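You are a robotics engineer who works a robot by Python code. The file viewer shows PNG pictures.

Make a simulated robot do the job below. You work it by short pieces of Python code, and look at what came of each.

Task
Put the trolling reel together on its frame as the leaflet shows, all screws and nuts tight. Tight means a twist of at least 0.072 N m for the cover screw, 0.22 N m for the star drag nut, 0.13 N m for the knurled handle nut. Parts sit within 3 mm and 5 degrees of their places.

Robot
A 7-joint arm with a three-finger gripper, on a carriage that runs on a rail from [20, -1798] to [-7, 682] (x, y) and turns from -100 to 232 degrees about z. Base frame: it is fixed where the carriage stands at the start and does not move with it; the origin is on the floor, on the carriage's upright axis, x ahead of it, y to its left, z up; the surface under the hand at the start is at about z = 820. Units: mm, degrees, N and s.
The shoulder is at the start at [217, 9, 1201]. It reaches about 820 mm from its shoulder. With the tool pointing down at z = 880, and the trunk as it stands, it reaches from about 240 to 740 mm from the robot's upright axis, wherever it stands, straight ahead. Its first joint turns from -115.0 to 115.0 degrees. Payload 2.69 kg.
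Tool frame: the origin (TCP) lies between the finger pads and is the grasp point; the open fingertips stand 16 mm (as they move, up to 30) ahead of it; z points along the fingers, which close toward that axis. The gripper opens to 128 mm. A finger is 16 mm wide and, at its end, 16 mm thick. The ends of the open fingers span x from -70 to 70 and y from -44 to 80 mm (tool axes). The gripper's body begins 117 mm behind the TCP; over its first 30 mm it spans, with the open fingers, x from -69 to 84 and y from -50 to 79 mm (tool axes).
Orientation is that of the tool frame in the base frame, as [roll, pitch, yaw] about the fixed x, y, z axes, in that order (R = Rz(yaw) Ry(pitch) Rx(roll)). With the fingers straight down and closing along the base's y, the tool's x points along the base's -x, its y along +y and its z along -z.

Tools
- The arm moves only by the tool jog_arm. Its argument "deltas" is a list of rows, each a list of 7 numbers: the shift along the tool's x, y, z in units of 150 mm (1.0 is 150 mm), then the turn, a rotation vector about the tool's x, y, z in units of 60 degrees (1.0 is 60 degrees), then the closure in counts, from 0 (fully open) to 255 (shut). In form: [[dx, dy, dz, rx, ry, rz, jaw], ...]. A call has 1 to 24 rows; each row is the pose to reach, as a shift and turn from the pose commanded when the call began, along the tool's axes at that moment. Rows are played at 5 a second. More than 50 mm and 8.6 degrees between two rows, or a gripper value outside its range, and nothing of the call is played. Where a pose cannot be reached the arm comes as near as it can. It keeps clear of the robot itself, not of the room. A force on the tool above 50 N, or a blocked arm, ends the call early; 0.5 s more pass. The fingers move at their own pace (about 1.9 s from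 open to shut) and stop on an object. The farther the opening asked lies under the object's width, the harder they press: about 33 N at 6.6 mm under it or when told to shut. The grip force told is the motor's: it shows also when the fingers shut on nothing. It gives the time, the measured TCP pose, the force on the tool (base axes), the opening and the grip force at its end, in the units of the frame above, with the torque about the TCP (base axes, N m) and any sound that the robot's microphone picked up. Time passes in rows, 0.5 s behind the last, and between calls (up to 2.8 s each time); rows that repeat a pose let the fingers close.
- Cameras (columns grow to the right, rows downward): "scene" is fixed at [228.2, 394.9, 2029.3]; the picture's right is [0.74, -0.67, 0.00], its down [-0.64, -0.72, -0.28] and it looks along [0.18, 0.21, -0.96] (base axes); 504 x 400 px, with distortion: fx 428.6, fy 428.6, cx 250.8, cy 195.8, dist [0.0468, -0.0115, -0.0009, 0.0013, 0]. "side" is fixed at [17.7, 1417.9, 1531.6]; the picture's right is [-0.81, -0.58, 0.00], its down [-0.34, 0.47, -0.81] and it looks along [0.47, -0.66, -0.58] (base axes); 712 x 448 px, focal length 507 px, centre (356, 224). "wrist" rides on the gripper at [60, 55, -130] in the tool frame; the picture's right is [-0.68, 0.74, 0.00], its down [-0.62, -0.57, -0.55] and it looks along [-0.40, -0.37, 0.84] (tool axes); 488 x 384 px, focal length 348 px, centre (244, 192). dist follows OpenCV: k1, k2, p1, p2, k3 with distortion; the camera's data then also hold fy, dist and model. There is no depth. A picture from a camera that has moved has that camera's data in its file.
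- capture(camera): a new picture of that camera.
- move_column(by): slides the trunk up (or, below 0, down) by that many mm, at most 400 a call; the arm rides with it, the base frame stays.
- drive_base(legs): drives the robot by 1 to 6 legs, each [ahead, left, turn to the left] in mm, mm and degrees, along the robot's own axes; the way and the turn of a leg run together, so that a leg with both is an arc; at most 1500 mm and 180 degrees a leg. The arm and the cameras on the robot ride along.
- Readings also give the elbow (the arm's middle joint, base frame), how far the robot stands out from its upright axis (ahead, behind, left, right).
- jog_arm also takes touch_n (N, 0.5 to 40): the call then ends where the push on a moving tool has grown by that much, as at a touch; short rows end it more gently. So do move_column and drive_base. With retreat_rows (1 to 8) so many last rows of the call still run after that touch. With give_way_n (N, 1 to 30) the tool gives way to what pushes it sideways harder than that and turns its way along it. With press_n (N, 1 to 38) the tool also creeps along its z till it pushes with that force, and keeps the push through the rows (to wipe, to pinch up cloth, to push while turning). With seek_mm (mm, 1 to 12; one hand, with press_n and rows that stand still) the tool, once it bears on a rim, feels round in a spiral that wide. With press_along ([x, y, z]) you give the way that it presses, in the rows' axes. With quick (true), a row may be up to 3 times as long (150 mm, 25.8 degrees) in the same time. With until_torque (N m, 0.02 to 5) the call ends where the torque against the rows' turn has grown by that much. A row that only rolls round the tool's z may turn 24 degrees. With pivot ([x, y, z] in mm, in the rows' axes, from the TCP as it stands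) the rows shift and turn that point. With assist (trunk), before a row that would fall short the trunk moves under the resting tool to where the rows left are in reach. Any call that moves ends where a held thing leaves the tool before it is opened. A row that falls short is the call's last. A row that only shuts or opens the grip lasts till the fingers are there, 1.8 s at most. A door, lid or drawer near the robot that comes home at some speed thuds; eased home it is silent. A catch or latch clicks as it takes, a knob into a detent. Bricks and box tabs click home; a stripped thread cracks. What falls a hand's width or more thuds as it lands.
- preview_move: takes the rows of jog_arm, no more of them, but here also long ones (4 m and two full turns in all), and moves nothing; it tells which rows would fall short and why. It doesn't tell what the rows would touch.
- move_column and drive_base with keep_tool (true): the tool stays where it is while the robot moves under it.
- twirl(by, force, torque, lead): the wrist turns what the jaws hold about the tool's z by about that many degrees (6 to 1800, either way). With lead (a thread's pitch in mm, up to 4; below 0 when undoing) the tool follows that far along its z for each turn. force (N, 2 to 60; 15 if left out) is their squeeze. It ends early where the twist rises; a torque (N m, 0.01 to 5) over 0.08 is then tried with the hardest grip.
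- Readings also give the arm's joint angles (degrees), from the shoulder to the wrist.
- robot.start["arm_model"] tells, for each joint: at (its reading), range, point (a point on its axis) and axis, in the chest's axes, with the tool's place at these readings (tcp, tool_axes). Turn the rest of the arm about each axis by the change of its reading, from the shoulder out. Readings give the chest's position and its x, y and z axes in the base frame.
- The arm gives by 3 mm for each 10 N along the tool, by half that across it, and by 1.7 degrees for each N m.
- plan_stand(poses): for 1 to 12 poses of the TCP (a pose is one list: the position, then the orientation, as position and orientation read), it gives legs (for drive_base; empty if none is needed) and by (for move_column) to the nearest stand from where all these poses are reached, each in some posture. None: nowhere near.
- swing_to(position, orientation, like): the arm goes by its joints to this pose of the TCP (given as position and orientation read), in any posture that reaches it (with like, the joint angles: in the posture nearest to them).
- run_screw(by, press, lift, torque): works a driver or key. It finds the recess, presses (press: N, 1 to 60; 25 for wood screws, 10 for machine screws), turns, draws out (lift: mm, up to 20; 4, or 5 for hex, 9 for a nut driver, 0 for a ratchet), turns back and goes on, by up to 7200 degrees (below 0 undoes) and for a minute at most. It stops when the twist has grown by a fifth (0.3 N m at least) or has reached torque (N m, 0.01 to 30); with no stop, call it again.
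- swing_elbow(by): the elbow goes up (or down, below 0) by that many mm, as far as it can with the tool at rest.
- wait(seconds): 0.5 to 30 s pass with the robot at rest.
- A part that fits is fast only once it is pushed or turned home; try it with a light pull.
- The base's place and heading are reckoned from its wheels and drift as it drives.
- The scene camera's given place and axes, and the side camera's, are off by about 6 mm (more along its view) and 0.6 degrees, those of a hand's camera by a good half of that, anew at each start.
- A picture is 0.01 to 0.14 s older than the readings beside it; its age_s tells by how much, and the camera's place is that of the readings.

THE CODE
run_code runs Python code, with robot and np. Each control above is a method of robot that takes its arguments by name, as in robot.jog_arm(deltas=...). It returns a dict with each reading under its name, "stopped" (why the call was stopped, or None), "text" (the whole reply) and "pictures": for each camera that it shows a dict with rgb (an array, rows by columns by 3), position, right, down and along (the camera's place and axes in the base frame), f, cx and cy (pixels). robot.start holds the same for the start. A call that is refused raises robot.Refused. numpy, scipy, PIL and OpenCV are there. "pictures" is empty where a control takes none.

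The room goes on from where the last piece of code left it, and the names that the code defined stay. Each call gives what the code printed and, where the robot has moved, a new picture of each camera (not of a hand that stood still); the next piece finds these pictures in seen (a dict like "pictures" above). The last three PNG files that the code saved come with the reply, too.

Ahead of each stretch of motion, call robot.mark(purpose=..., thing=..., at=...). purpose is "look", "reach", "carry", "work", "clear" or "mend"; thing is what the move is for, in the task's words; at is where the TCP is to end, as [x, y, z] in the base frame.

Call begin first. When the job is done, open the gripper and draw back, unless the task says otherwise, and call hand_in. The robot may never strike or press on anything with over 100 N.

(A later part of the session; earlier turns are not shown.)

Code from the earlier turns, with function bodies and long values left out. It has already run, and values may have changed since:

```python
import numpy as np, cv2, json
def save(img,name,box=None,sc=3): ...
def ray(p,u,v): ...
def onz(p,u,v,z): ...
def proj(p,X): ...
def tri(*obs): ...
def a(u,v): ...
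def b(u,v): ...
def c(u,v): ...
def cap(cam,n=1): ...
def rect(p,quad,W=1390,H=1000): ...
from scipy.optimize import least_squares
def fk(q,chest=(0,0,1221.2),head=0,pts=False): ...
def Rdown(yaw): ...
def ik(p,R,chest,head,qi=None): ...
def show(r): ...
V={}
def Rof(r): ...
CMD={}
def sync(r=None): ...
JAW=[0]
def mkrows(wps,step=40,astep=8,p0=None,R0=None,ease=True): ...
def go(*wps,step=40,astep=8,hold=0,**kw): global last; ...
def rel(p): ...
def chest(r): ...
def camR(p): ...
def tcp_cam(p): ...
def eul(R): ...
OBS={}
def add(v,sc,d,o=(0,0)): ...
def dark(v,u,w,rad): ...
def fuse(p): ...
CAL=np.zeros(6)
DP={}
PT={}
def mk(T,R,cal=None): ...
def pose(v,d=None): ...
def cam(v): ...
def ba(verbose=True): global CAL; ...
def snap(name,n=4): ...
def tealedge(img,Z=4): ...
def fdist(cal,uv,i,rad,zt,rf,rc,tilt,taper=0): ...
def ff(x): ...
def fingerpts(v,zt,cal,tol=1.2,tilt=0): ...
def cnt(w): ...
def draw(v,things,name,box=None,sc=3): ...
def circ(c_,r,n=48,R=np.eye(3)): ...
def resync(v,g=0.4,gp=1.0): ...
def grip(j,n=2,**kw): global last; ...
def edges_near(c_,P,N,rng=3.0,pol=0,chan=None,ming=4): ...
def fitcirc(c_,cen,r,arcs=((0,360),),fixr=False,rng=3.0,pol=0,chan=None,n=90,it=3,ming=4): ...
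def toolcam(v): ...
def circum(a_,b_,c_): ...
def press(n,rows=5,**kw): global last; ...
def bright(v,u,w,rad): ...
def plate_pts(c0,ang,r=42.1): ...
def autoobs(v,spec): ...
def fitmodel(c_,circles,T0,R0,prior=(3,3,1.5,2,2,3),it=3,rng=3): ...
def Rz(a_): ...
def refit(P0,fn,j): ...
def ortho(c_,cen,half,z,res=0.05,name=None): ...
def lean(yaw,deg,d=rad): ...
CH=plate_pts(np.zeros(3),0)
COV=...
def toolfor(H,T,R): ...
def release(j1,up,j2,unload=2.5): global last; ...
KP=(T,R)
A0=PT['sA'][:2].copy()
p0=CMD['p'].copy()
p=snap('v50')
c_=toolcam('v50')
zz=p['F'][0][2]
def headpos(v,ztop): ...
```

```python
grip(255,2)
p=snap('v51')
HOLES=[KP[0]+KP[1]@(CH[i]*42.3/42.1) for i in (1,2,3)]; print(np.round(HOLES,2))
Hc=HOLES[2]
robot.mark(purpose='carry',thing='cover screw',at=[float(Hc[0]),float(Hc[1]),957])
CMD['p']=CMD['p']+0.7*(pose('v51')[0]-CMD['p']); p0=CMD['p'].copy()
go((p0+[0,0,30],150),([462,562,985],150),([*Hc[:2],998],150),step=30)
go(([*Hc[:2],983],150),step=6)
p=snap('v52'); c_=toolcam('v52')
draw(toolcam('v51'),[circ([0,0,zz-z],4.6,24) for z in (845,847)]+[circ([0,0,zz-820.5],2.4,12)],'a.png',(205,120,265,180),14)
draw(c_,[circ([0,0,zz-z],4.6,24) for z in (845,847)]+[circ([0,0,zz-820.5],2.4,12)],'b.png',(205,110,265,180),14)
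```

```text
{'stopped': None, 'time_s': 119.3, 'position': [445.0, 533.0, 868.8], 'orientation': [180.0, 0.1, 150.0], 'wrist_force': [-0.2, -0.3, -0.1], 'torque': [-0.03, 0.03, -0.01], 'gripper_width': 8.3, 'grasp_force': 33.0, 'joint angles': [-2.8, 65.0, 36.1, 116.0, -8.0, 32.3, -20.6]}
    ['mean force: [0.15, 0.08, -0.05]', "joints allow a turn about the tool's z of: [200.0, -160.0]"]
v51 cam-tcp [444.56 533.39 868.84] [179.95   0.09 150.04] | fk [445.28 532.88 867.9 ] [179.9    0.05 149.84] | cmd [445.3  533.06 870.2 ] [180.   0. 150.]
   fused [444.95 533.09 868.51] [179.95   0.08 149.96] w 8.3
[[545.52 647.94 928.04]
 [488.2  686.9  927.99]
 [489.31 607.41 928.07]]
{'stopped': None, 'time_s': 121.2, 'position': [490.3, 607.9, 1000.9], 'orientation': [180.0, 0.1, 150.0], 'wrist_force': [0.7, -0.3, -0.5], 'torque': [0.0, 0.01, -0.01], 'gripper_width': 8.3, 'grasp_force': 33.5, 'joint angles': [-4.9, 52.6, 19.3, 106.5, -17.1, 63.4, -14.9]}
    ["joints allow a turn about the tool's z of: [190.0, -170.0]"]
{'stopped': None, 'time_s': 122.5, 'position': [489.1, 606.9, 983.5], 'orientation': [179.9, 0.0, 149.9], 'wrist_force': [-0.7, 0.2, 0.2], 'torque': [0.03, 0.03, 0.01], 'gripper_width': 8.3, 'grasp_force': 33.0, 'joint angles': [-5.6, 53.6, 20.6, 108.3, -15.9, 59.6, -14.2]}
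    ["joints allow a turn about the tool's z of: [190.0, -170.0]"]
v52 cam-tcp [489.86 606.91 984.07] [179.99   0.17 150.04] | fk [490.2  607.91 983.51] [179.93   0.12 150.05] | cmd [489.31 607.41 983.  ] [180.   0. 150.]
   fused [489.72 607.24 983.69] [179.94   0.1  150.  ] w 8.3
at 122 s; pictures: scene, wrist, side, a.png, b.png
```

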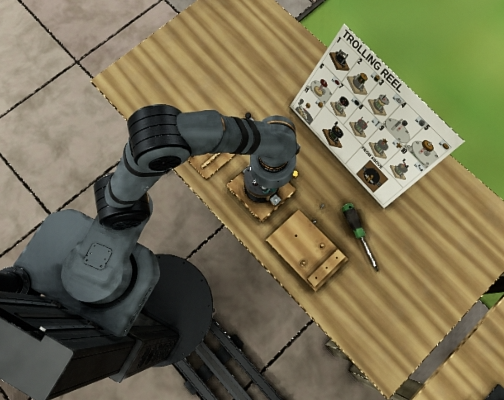

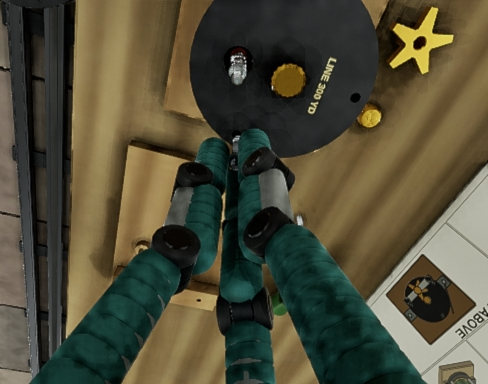

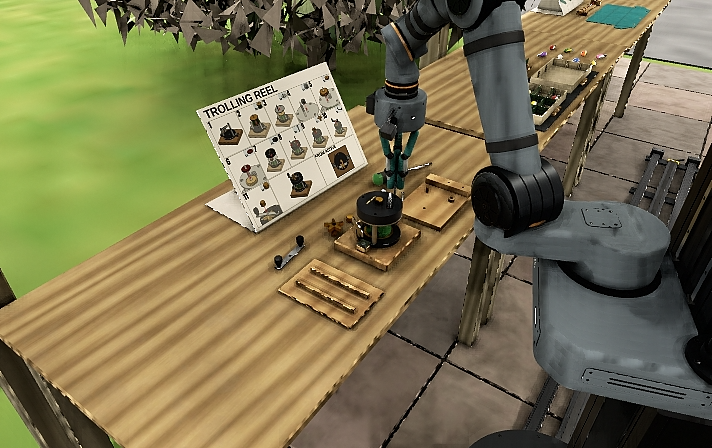

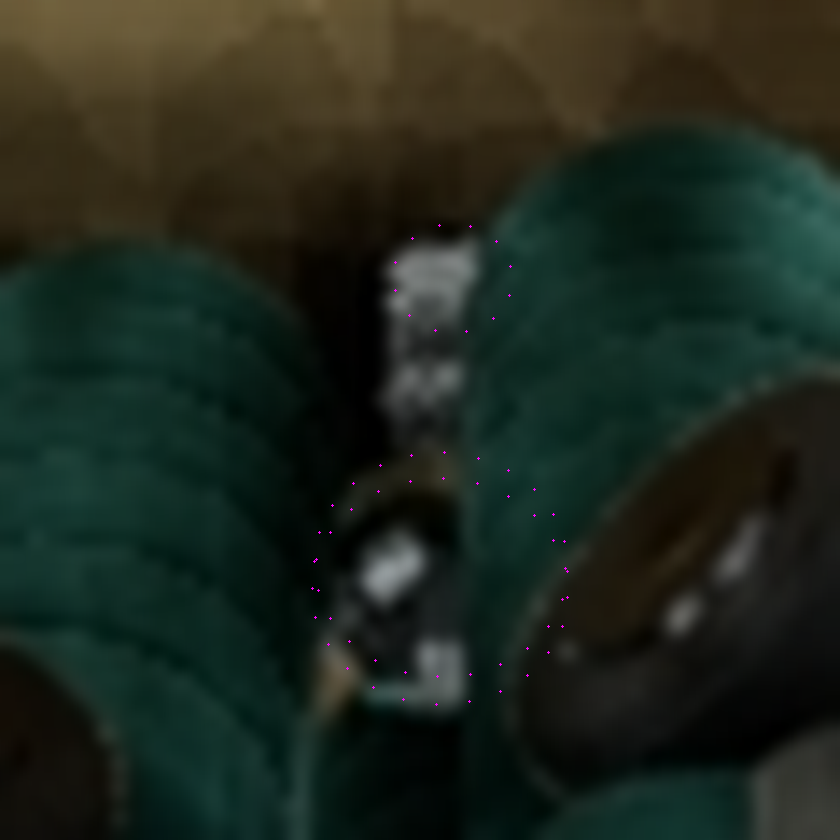

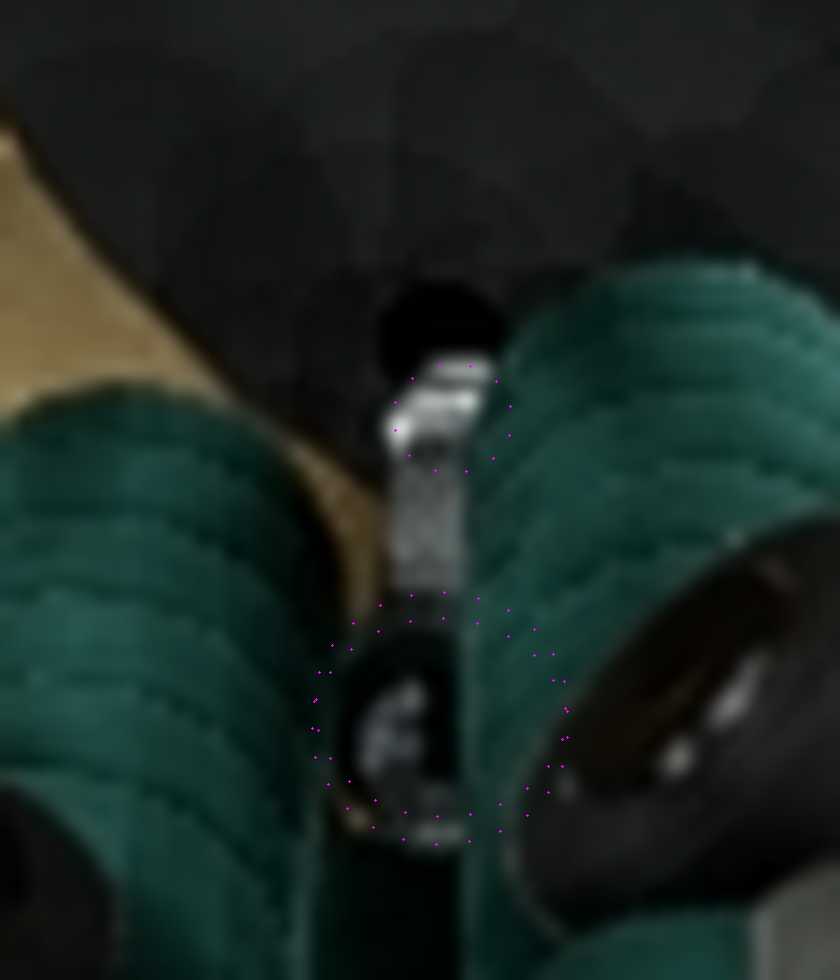

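```python
Th,Rh=pose('v52')
h=onz(cam('v52'),205+444/14,110+338/14,928); print('hole',h,'tip',Th+Rh@[0,0,48])
T,R=fitmodel(cam('v52'),[((0,0,0),49.65,((150,250),(290,400)),100),COV[1],COV[2]],KP[0],KP[1],prior=(3,3,.3,.1,.1,.2)); print(T, T+R@(CH[3]*42.2/42.1))
d=((h+T+R@(CH[3]*42.2/42.1))/2-(Th+Rh@[0,0,48]))[:2]; print(d)
p0=CMD['p'].copy()
go((p0+[*d*0.8,-3],150),(p0+[*d*0.8,-31],150),step=2.2,touch_n=3)
p=snap('v53')
draw('v53',[circ(Hc,2.75,16)],'a.png',(195,100,285,190),11)
```

```text
hole [489.32035643 607.19957377 928.        ] tip [489.81671917 607.23979327 935.69444791]
  fit [ 0.02 -0.42 -0.03  0.03 -0.03 -0.14] sd [0.05 0.06 0.13 0.1  0.11 0.11] med 0.13
[503.23701555 646.9290543  927.99835936] [489.26223397 607.11014737 928.00981409]
[-0.52542398 -0.0849327 ]
{'stopped': "stopped in row 15: the force on the tool changed by as much as was asked; the commanded pose now lies on the row's line, as far along as the tool got", 'time_s': 126.0, 'position': [488.0, 608.4, 957.6], 'orientation': [179.9, 0.0, 149.9], 'wrist_force': [0.0, 0.3, 0.3], 'torque': [0.02, -0.01, -0.02], 'gripper_width': 8.3, 'grasp_force': 33.3, 'joint angles': [-6.6, 54.9, 24.0, 110.6, -13.9, 52.9, -12.4]}
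    ["joints allow a turn about the tool's z of: [190.0, -170.0]", "stopped in row 15: the force on the tool changed by as much as was asked; the commanded pose now lies on the row's line, as far along as the tool got"]
v53 cam-tcp [488.8  607.37 955.74] [179.94   0.09 149.99] | fk [489.41 608.11 955.5 ] [179.95   0.03 149.97] | cmd [488.  608.4 957.6] [179.9   0.  149.9]
   fused [488.74 607.96 956.28] [179.93   0.04 149.95] w 8.3
at 126 s; pictures: scene, wrist, side, a.png
```

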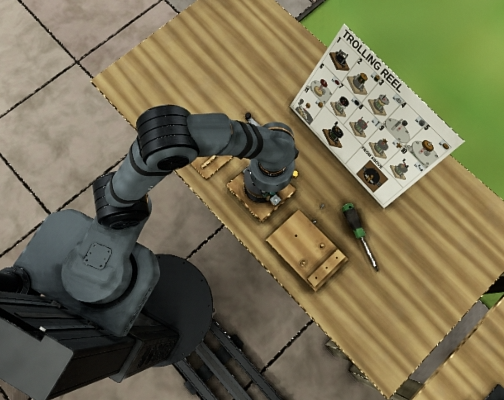

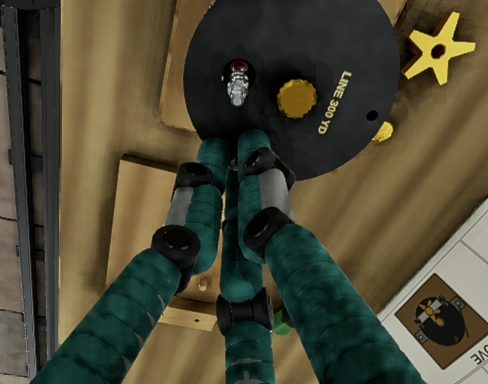

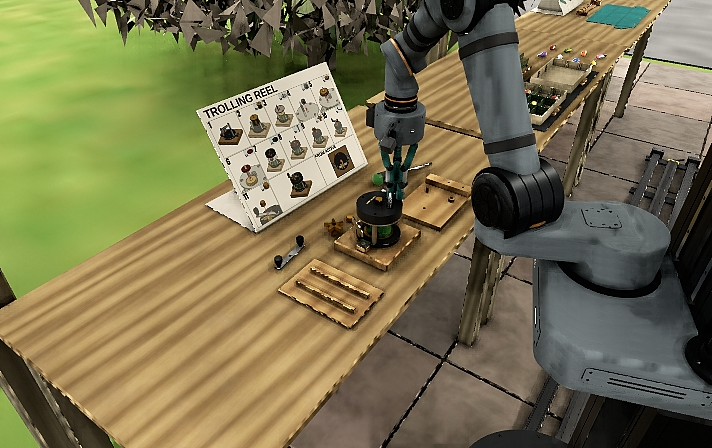

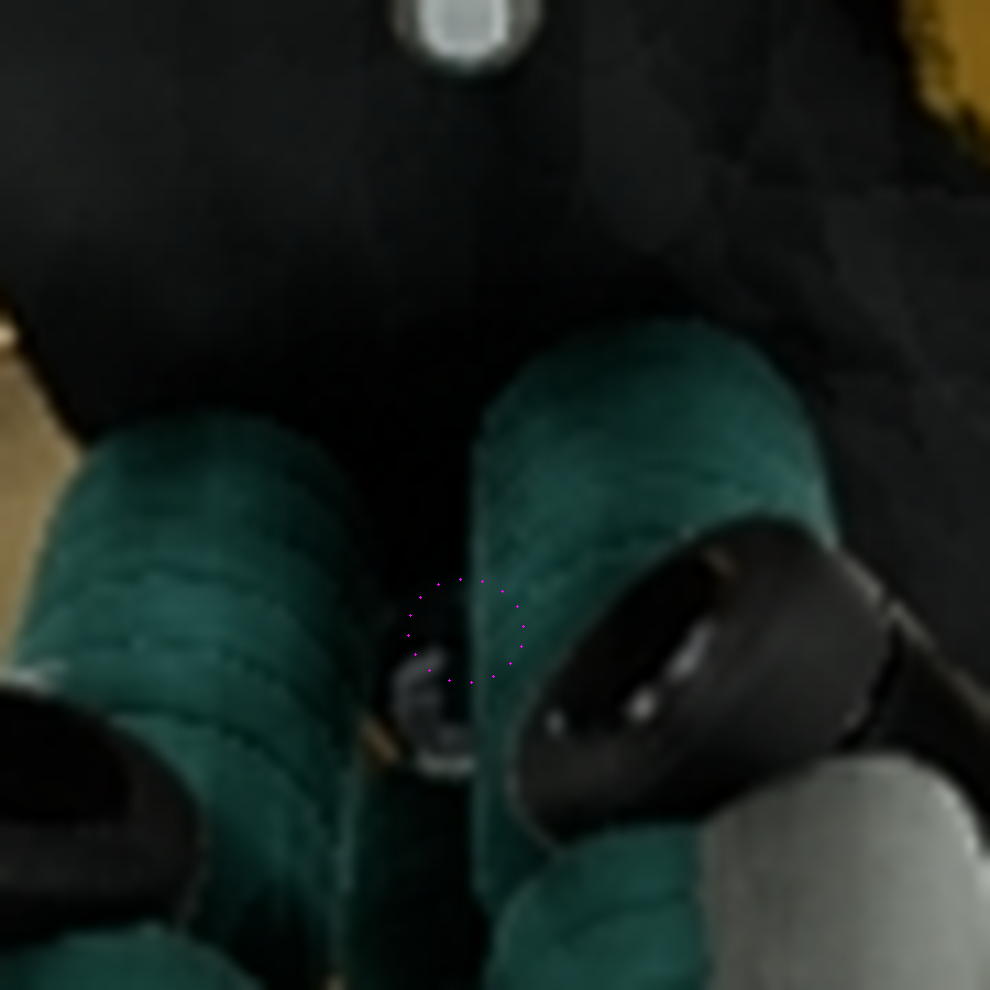

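```python
robot.mark(purpose='work',thing='cover screw',at=[float(Hc[0]),float(Hc[1]),958])
CMD['p']=pose('v53')[0].copy()
go(([489.2,607.4,958.8],150,222),hold=1)
p=snap('v54'); Th,Rh=pose('v54')
T,R=fitmodel(cam('v54'),[((0,0,0),49.65,((150,230),(300,400)),100),COV[1],COV[2]],KP[0],KP[1],prior=(3,3,2,.1,.1,.2)); print(T,Th)
Hh=T+R@(CH[3]*42.2/42.1)
draw('v54',[circ(Hh+[0,0,z],4.6,24) for z in (0,4.8,6.8)],'a.png',(205,125,270,190),16)
save(cap('side',3)['rgb'],'b.png',(360,175,415,230),16)
```

```text
{'stopped': None, 'time_s': 126.6, 'position': [489.4, 608.4, 959.7], 'orientation': [-179.9, 0.2, 150.0], 'wrist_force': [-0.9, 0.3, -0.4], 'torque': [-0.01, 0.0, 0.05], 'gripper_width': 16.9, 'grasp_force': 0.6, 'joint angles': [-6.6, 54.7, 23.8, 110.3, -14.1, 53.4, -12.4]}
    ["joints allow a turn about the tool's z of: [190.0, -170.0]"]
v54 cam-tcp [491.4  608.02 957.83] [179.93   0.19 150.07] | fk [490.63 608.64 957.69] [179.98   0.11 150.06] | cmd [489.2 607.4 958.8] [180.   0. 150.]
   fused [490.48 608.35 958.41] [-179.99    0.17  150.04] w 16.9
  fit [ 0.81 -0.    0.01  0.01 -0.03  0.15] sd [0.04 0.06 0.13 0.1  0.11 0.11] med 0.13
[504.02741969 647.35209073 928.04714484] [490.47644942 608.35319595 958.40818469]
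at 127 s; pictures: scene, wrist, side, a.png, b.png
```

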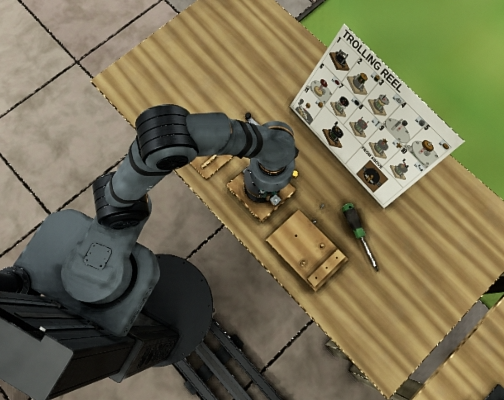

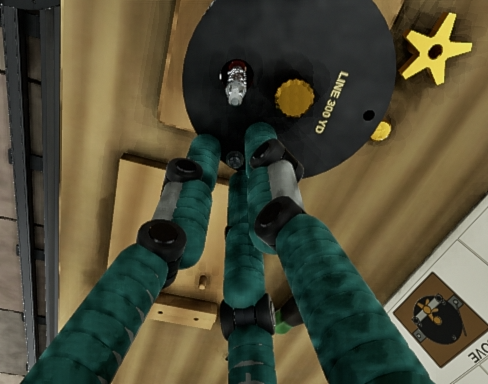

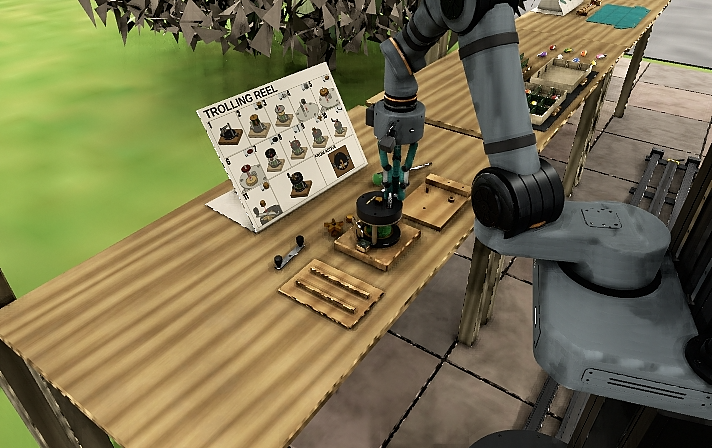

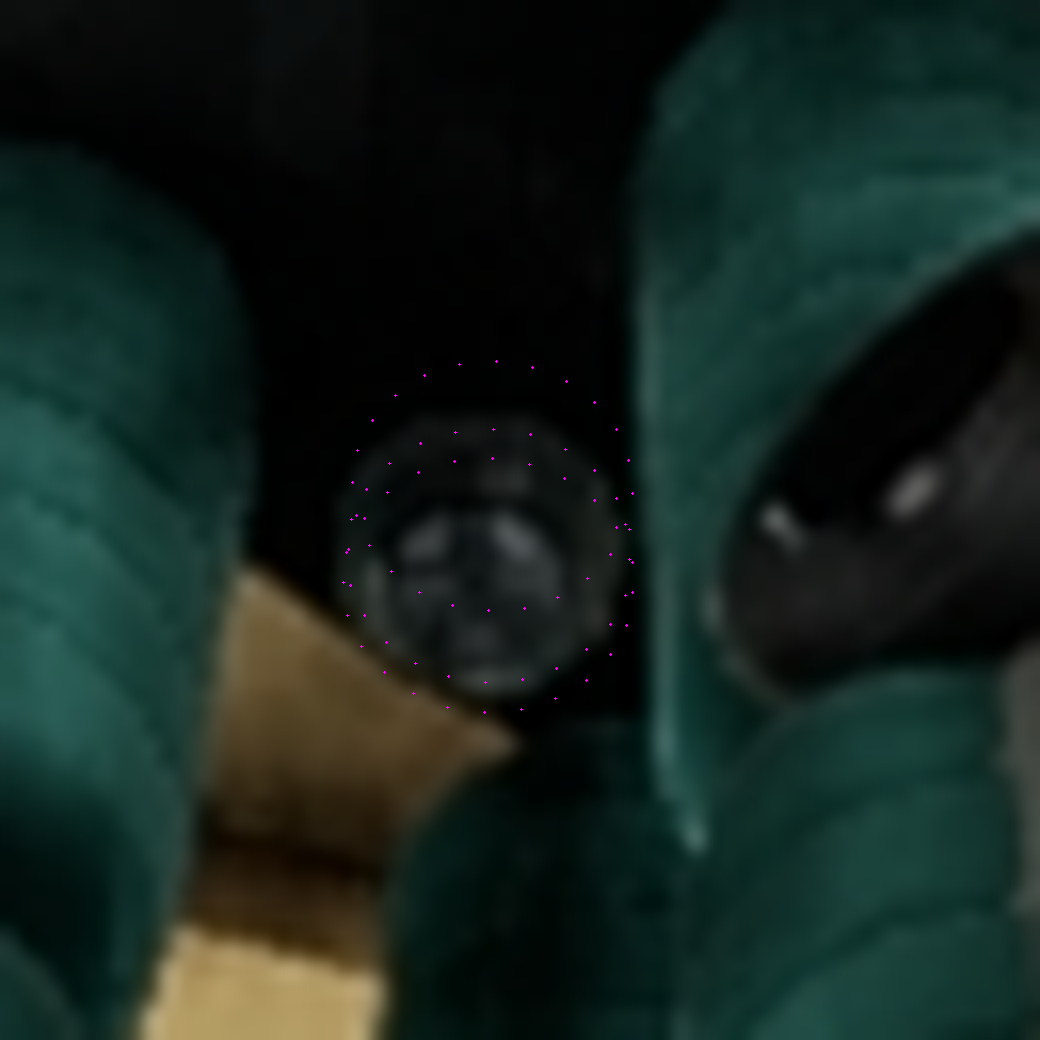

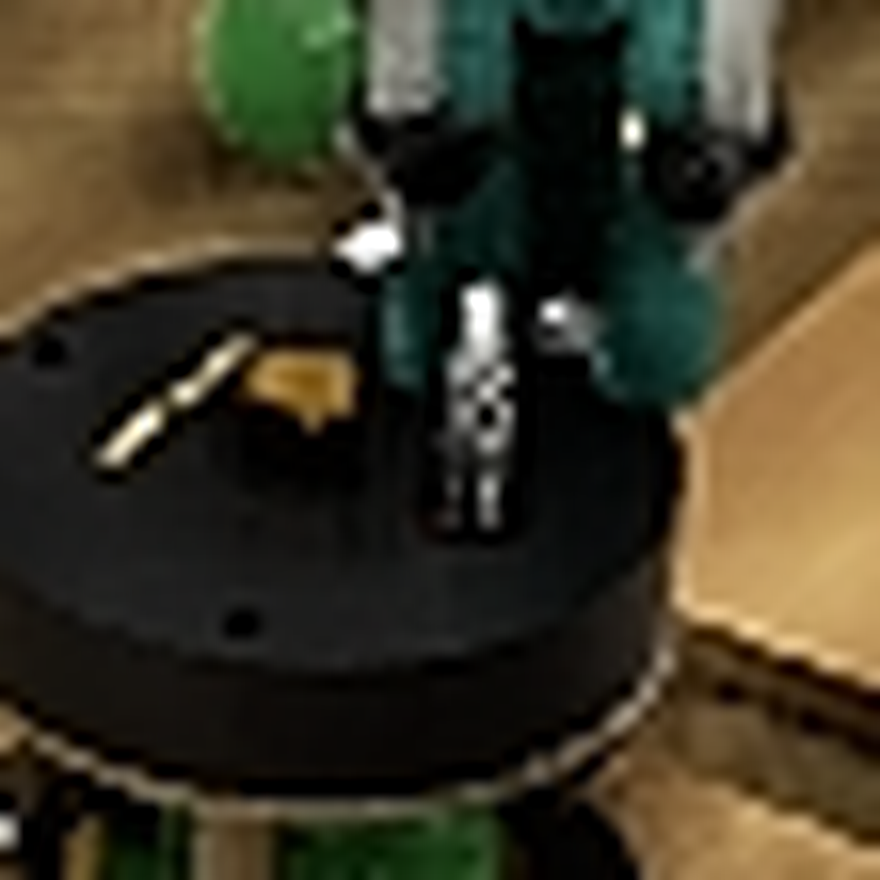

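```python
p0=CMD['p'].copy()
go((p0+[-0.7,-0.7,0.3],150,228))
last=robot.twirl(by=360,force=15,torque=0.06,lead=0.8); print(last['text']); sync(); JAW[0]=cnt(last['gripper_width'])
def cover_in(v,arcs=((150,230),(300,400)),holes=(1,2)):
    T,R=fitmodel(cam(v),[((0,0,0),49.65,arcs,100)]+[COV[i] for i in holes],KP[0],KP[1],prior=(3,3,2,.1,.1,.3)); return T,R
p=snap('v55'); Th,Rh=pose('v55'); T,R=cover_in('v55'); Hh=T+R@(CH[3]*42.2/42.1); print(Hh-Th)
draw('v55',[circ(Hh+[0,0,z],4.6,24) for z in (0,4)],'a.png',(205,125,270,190),16)
```

```text
{'stopped': None, 'time_s': 127.2, 'position': [489.6, 606.3, 959.3], 'orientation': [180.0, 0.2, 150.0], 'wrist_force': [0.2, -0.4, 0.3], 'torque': [0.0, 0.01, 0.0], 'gripper_width': 13.5, 'grasp_force': 0.1, 'joint angles': [-6.4, 54.7, 23.8, 110.3, -14.1, 53.5, -12.7]}
    ["joints allow a turn about the tool's z of: [190.0, -170.0]"]
time_s: 151.5
position: [488.9, 606.8, 958.3]
orientation: [179.9, 0.1, 150.2]
wrist_force: [0.3, 0.7, 0.1]
mean force: [-0.04, 0.06, 0.69]
torque: [0.01, 0.05, -0.02]
gripper_width: 14.4
grasp_force: 0.0
joint angles: [-0.5, 47.1, 21.8, 114.2, -13.3, 51.1, -10.4]
elbow: [321.2, 689.3, 1382.6]
trunk travel left (down, up): [-744.0, 246.0]
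robot x, y, heading: [-9.8, 679.7, 20.0]
stands out: [514.0, 1002.0, 252.0, 2577.0]
chest position: [-6.3, 678.9, 1126.1]
chest axes: [[0.9403, 0.3403, 0.0001], [-0.3403, 0.9403, 0.0], [-0.0001, 0.0, 1.0]]
fingers rolled: 360.0
strokes: 4
v55 cam-tcp [487.89 605.8  957.72] [-179.96    0.27  150.26] | fk [489.73 607.51 956.42] [179.89   0.14 150.14] | cmd [488.9 606.8 958.3] [179.9   0.1 150.2]
   fused [488.84 606.7  957.48] [179.94   0.17 150.2 ] w 14.4
  fit [-0.96 -0.64  0.27  0.02 -0.04 -0.3 ] sd [0.04 0.06 0.13 0.1  0.12 0.11] med 0.13
[ -0.67062332   0.22582892 -29.15768017]
at 152 s; pictures: scene, wrist, side, a.png
```

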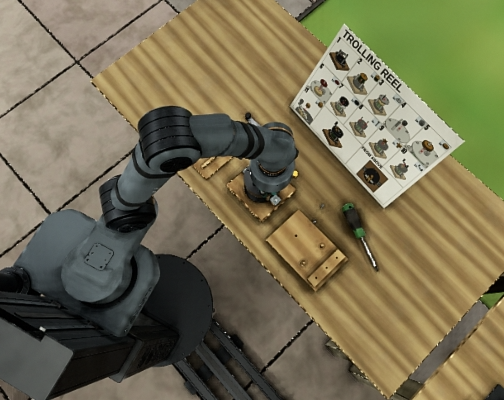

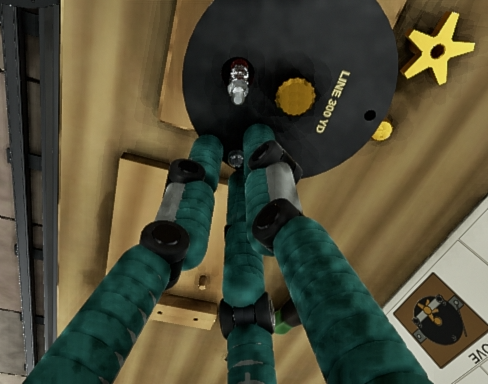

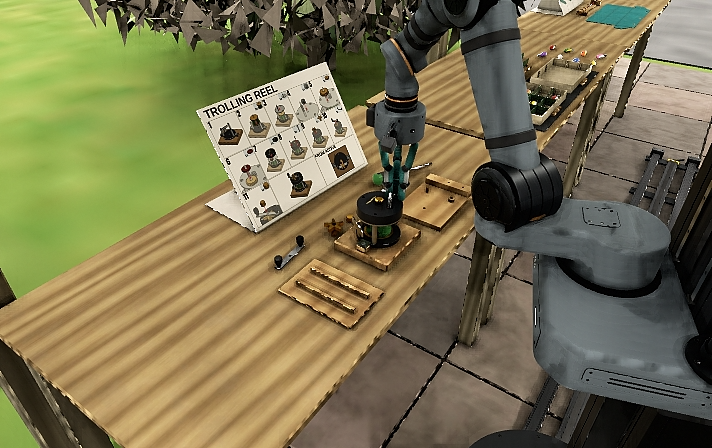

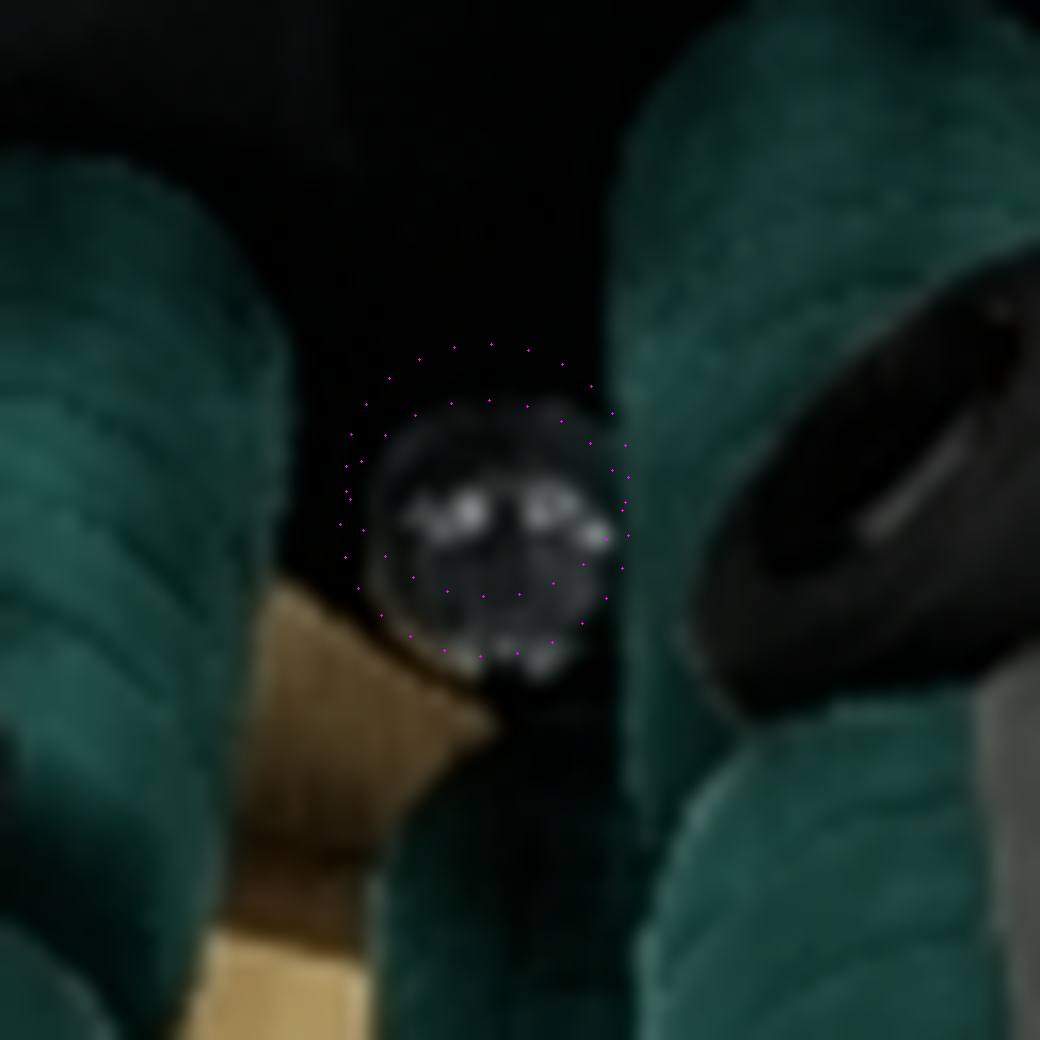

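```python
def jog(rows,**kw):
    global last
    last=robot.jog_arm(deltas=[[float(x) for x in r] for r in rows],**kw); show(last); JAW[0]=rows[-1][6]; sync(); return last
jog([[0,0,-2/150,0,0,0,228],[0,0,-2/150,0,0,0,255],[0,0,-2/150,0,0,0,255]])
p=snap('v56'); T,R=cover_in('v56'); print('cover rel',(T-pose('v56')[0]).round(2))
jog([[0,0,0,0,0,0,255]]*2+[[0,0,0,0,0,a_/60,255] for a_ in np.arange(20,181,20)]+[[0,0,0,0,0,3,255]],press_n=4)
p=snap('v57'); draw('v57',[circ(KP[0],49.65,90)],'a.png',sc=3)
```

```text
{'stopped': None, 'time_s': 152.6, 'position': [489.0, 607.4, 959.1], 'orientation': [179.9, 0.0, 150.2], 'wrist_force': [-0.6, 1.1, 0.2], 'torque': [0.07, 0.01, -0.01], 'gripper_width': 8.6, 'grasp_force': 32.6, 'joint angles': [-0.3, 47.0, 21.6, 114.0, -13.4, 51.6, -10.7]}
    ['mean force: [-1.06, 1.52, -0.31]', "joints allow a turn about the tool's z of: [190.0, -180.0]"]
v56 cam-tcp [489.15 607.4  959.87] [179.91   0.15 150.29] | fk [489.65 606.77 958.21] [179.86   0.12 150.16] | cmd [489.  607.4 959.1] [179.9   0.  150.2]
   fused [489.27 607.19 959.06] [179.89   0.09 150.22] w 8.6
  fit [-0.78 -0.08 -0.26  0.03 -0.53 -0.1 ] sd [0.06 0.07 0.19 0.11 0.32 0.11] med 0.21
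cover rel [ 13.17  40.09 -31.29]
{'stopped': None, 'time_s': 155.4, 'position': [488.9, 607.4, 958.7], 'orientation': [-179.8, -0.2, -30.2], 'wrist_force': [0.2, 0.4, 2.4], 'torque': [0.08, 0.01, 0.01], 'gripper_width': 8.3, 'grasp_force': 32.5, 'joint angles': [-17.7, 68.5, 28.1, 102.4, -15.2, 57.6, 163.7]}
    ["joints allow a turn about the tool's z of: [10.0, -360.0]"]
v57 cam-tcp [488.53 607.54 958.96] [-179.84   -0.19  -30.03] | fk [489.85 607.14 958.22] [-179.87   -0.19  -30.09] | cmd [488.9 607.4 958.7] [-179.8   -0.2  -30.2]
   fused [489.09 607.36 958.62] [-179.84   -0.19  -30.11] w 8.3
at 155 s; pictures: scene, wrist, side, a.png
```

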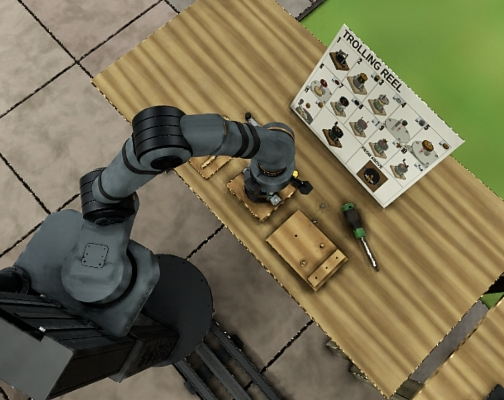

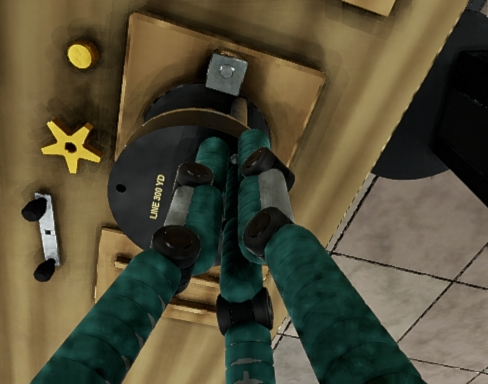

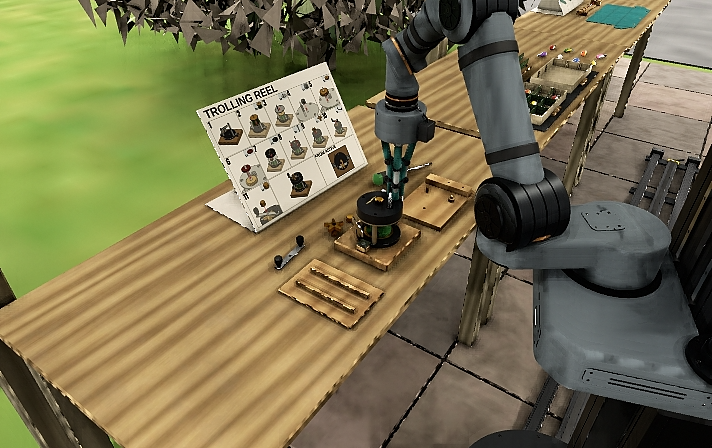

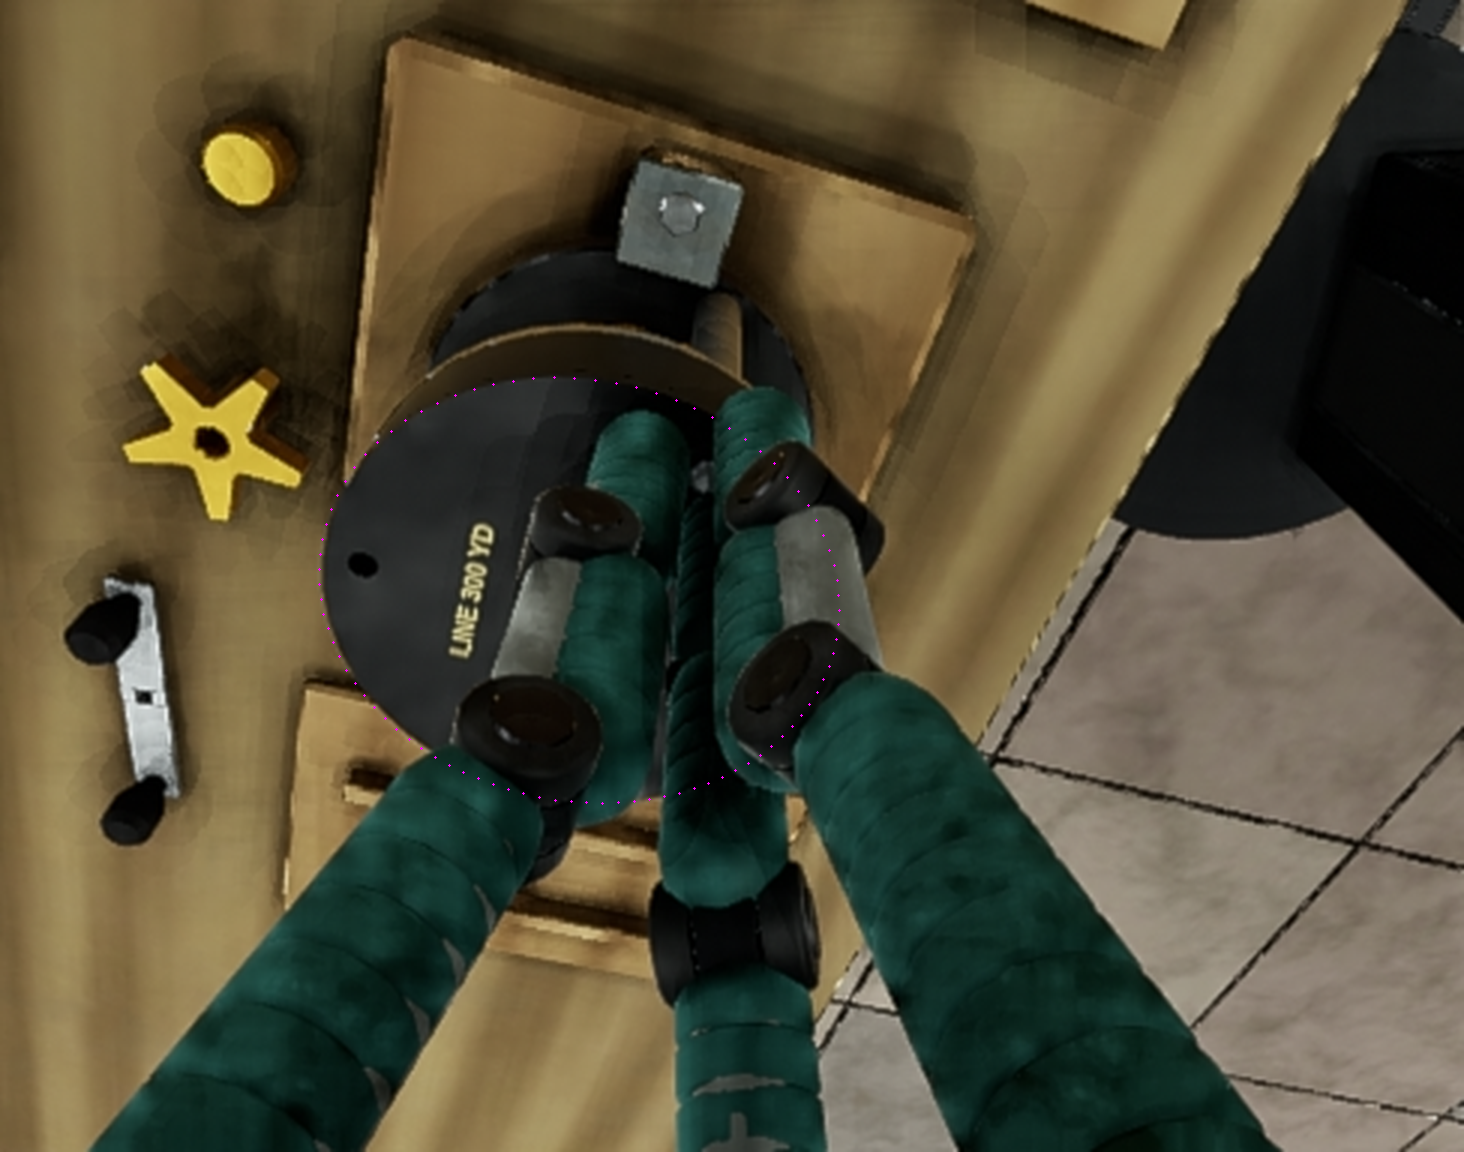

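```python
jog([[0,0,-1.3/150,0,0,0,255],[0,0,-2.6/150,0,0,0,255],[0,0,-2.6/150,0,0,0,255],[0,0,-2.6/150,0,0,0,255]])
p=snap('v58')
for v in ('v57','v58'):
    T,R=cover_in(v,((-110,60),),(2,)); print(v,(T-pose(v)[0]).round(2))
```

```text
{'stopped': None, 'time_s': 156.8, 'position': [489.0, 607.4, 958.8], 'orientation': [-180.0, 0.0, -29.8], 'wrist_force': [-0.4, 0.4, -3.2], 'torque': [0.01, 0.03, 0.0], 'gripper_width': 8.3, 'grasp_force': 32.4, 'joint angles': [-17.7, 68.4, 28.1, 102.4, -15.4, 57.8, 163.5]}
    ['mean force: [-0.03, -0.28, -0.65]', "joints allow a turn about the tool's z of: [10.0, -360.0]"]
v58 cam-tcp [489.85 607.8  958.24] [-179.97   -0.09  -29.78] | fk [489.8  607.52 958.21] [-179.98   -0.03  -29.77] | cmd [489.  607.4 958.8] [180.    0.  -29.8]
   fused [489.55 607.57 958.42] [-179.98   -0.04  -29.78] w 8.3
  fit [-0.24  0.06 -0.82 -0.   -0.   -0.03] sd [0.15 0.31 0.5  0.1  0.1  0.17] med 0.12
v57 [ 13.89  40.06 -31.41]
  fit [-0.05  0.05 -0.66 -0.01 -0.   -0.  ] sd [0.13 0.28 0.46 0.1  0.1  0.17] med 0.13
v58 [ 13.62  39.83 -31.05]
at 157 s; pictures: scene, wrist, side
```

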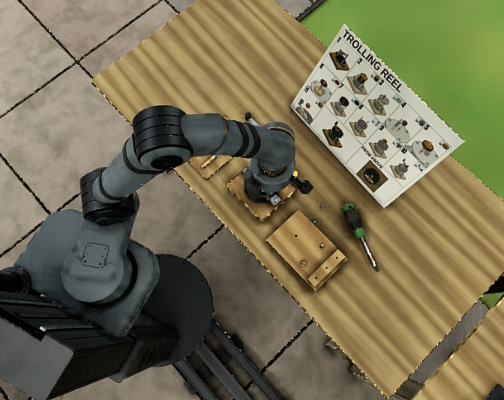

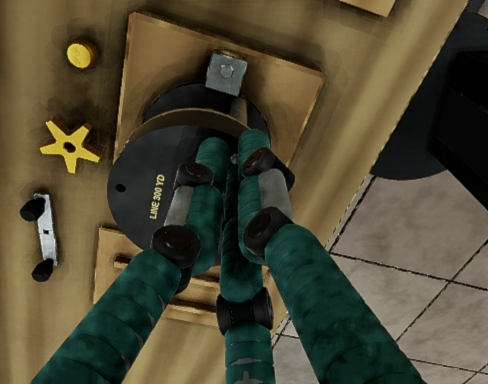

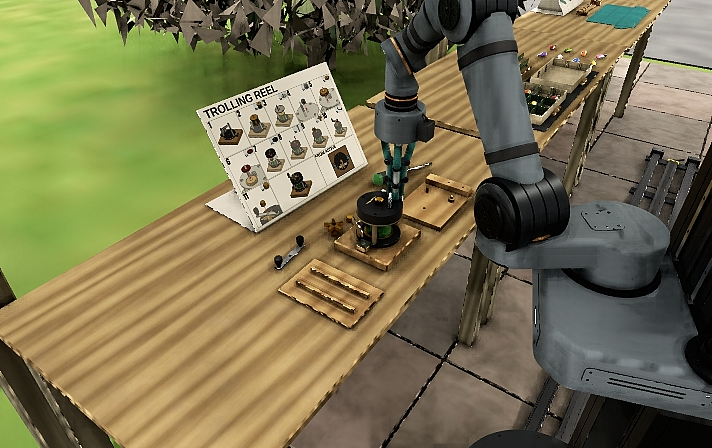

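```python
def tipz(v,z0,w=None):
    E=tealedge(V[v]['rgb']); w=w or V[v]['w']; Es=[]
    for i in range(3):
        sd,h=fdist(CAL,E,i,w/2+8,z0,7.76,2.4,-0.022); Es.append(E[(np.abs(sd)<1.0)&(h>-14)])
    f=lambda x: np.concatenate([fdist(CAL,e,i,w/2+8+x[1],x[0],7.76,2.4,-0.022)[0] for i,e in enumerate(Es) if len(e)])
    q=least_squares(f,[z0,0],loss='soft_l1',f_scale=.2); return q.x.round(2),[len(e) for e in Es]
for v in ('v4','v5','v6','v21','v22','v28','v36','v49','v50','v51','v14'): print(v,V[v]['w'],tipz(v,29))
```

```text
v4 42.9 (array([30.62, -0.07]), [38, 53, 61])
v5 21.0 (array([29.33,  0.03]), [9, 17, 40])
v6 5.4 (array([28.21, -0.47]), [12, 9, 19])
v21 26.0 (array([28.15,  0.14]), [2, 5, 4])
v22 15.3 (array([28.15, -0.11]), [3, 4, 10])
v28 36.3 (array([30.34, -0.58]), [0, 19, 44])
v36 29.5 (array([29.96, -0.82]), [6, 0, 8])
v49 23.1 (array([29.6 , -0.34]), [23, 33, 45])
v50 18.9 (array([29.21, -0.19]), [3, 23, 8])
v51 8.3 (array([27.87, -0.5 ]), [7, 2, 9])
v14 7.4 (array([28.33, -0.4 ]), [43, 17, 55])
at 157 s; pictures: none, as the robot has not moved
```

```python
def roll(tot,j,n=None):
    n=n or int(np.ceil(abs(tot)/23.5)); return [[0,0,0,0,0,tot*(i+1)/n/60,j] for i in range(n)]
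def back(tot,dz=0,jo=226,jc=255,dxy=(0,0)):
    s_=[dxy[0]/150,dxy[1]/150,dz/150]
    rows=[[0,0,0,0,0,0,jo],[*s_,0,0,0,jo]] if (dz or any(dxy)) else [[0,0,0,0,0,0,jo]]
    rows+=[[*s_,0,0,r[5],jo] for r in roll(-tot,jo)]
    if jc is not None: rows+=[[*s_,0,0,-tot/60,jo],[*s_,0,0,-tot/60,jc],[*s_,0,0,-tot/60,jc]]
    return jog(rows)
back(325,dz=2.2)
p=snap('v59'); draw('v59',[circ(KP[0],49.65,90)],'a.png',sc=2.5)
jog(roll(325,255),until_torque=0.05)
p=snap('v60'); T,R=cover_in('v60',((-110,60),),(2,)); print((T-pose('v60')[0]).round(2))
```

```text
{'stopped': None, 'time_s': 161.7, 'position': [488.8, 607.5, 958.7], 'orientation': [-179.9, -0.3, -64.8], 'wrist_force': [-0.4, 1.7, -0.1], 'torque': [-0.01, -0.01, 0.02], 'gripper_width': 8.3, 'grasp_force': 32.6, 'joint angles': [20.6, 17.0, 16.7, 122.3, -12.6, 47.5, -145.1]}
    ['mean force: [-0.26, 0.7, -0.22]', "joints allow a turn about the tool's z of: [330.0, -30.0]"]
v59 cam-tcp [489.05 609.6  958.38] [-179.9    -0.22  -64.73] | fk [489.44 606.92 957.89] [-179.95   -0.22  -64.88] | cmd [488.8 607.5 958.7] [-179.9   -0.3  -64.8]
   fused [489.1  608.01 958.32] [-179.92   -0.24  -64.8 ] w 8.3
{'stopped': None, 'time_s': 165.3, 'position': [488.1, 605.9, 957.6], 'orientation': [180.0, -0.3, -29.8], 'wrist_force': [-0.2, 0.4, -0.3], 'torque': [-0.02, 0.03, -0.02], 'gripper_width': 8.3, 'grasp_force': 32.8, 'joint angles': [-16.4, 66.8, 27.5, 103.7, -15.2, 56.7, 164.1]}
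    ["joints allow a turn about the tool's z of: [10.0, -360.0]"]
v60 cam-tcp [490.04 607.92 958.44] [179.92  -0.28 -29.66] | fk [489.72 607.5  957.21] [179.92  -0.24 -29.65] | cmd [488.1 605.9 957.6] [180.   -0.3 -29.8]
   fused [489.29 607.11 957.75] [179.95  -0.27 -29.7 ] w 8.3
  fit [-0.39 -0.45 -0.5   0.01 -0.    0.02] sd [0.13 0.26 0.45 0.1  0.1  0.17] med 0.13
[ 13.55  39.8  -30.22]
at 165 s; pictures: scene, wrist, side, a.png
```

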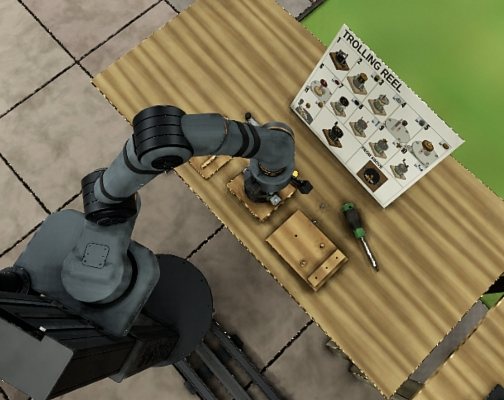

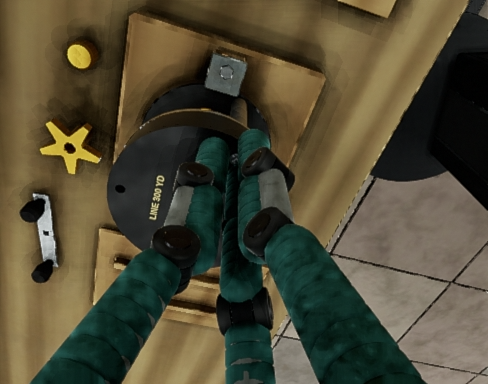

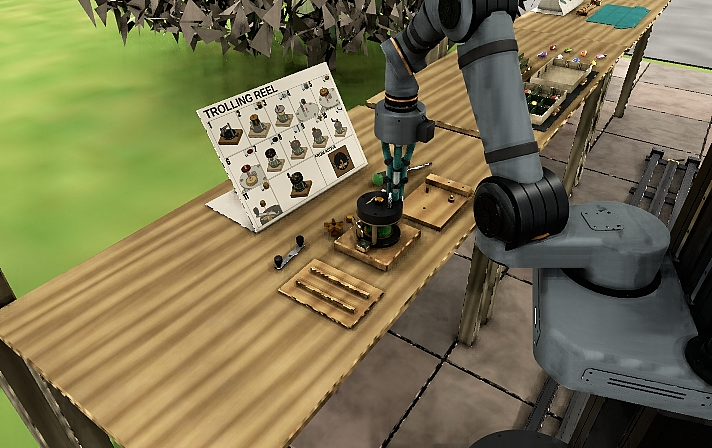

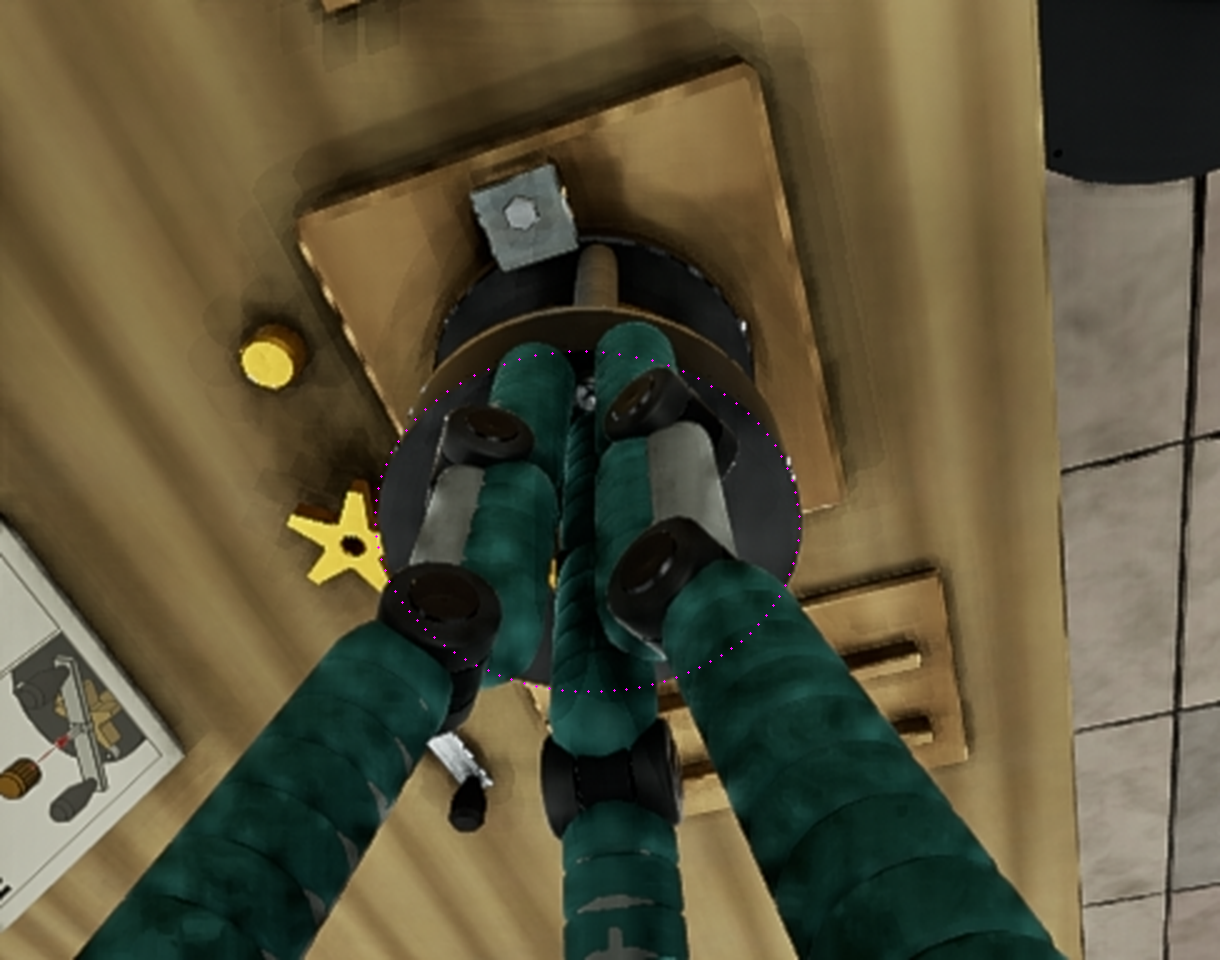

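```python
for k in range(4):
    back(325,dz=0.4 if k==0 else 0)
    r=jog(roll(325,255),until_torque=0.05)
    p=snap('v61_%d'%k)
    if r['stopped']: break
    T,R=cover_in('v61_%d'%k,((-110,60),),(2,)); print((T-pose('v61_%d'%k)[0]).round(2))
    if r['gripper_width']<7: break
draw('v61_%d'%k,[],'a.png',(195,110,285,200),11)
```

```text
{'stopped': None, 'time_s': 170.1, 'position': [489.2, 606.2, 956.9], 'orientation': [179.8, 0.3, -64.7], 'wrist_force': [-0.3, 2.6, 0.8], 'torque': [0.07, -0.01, 0.0], 'gripper_width': 8.3, 'grasp_force': 33.2, 'joint angles': [21.1, 16.3, 17.5, 121.9, -12.5, 47.7, -145.2]}
    ['mean force: [-0.7, 0.93, 0.05]', "joints allow a turn about the tool's z of: [330.0, -30.0]"]
{'stopped': 'stopped in row 14: the torque grew by the amount asked; the commanded pose is now the measured one', 'time_s': 173.4, 'position': [488.0, 606.8, 956.3], 'orientation': [-179.8, -0.1, -8.2], 'wrist_force': [0.5, 0.8, -0.3], 'torque': [0.05, -0.04, 0.01], 'gripper_width': 8.8, 'grasp_force': 33.3, 'joint angles': [-13.9, 64.2, 27.1, 105.2, -14.3, 55.8, 142.6]}
    ["joints allow a turn about the tool's z of: [30.0, -340.0]", 'stopped in row 14: the torque grew by the amount asked; the commanded pose is now the measured one']
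v61_0 cam-tcp [488.65 608.11 956.84] [-179.67    0.02   -8.05] | fk [489.3  607.97 955.96] [-179.6    -0.05   -8.2 ] | cmd [488.  606.8 956.3] [-179.8   -0.1   -8.2]
   fused [488.65 607.63 956.37] [-179.69   -0.05   -8.15] w 8.8
at 173 s; pictures: scene, wrist, side, a.png
```

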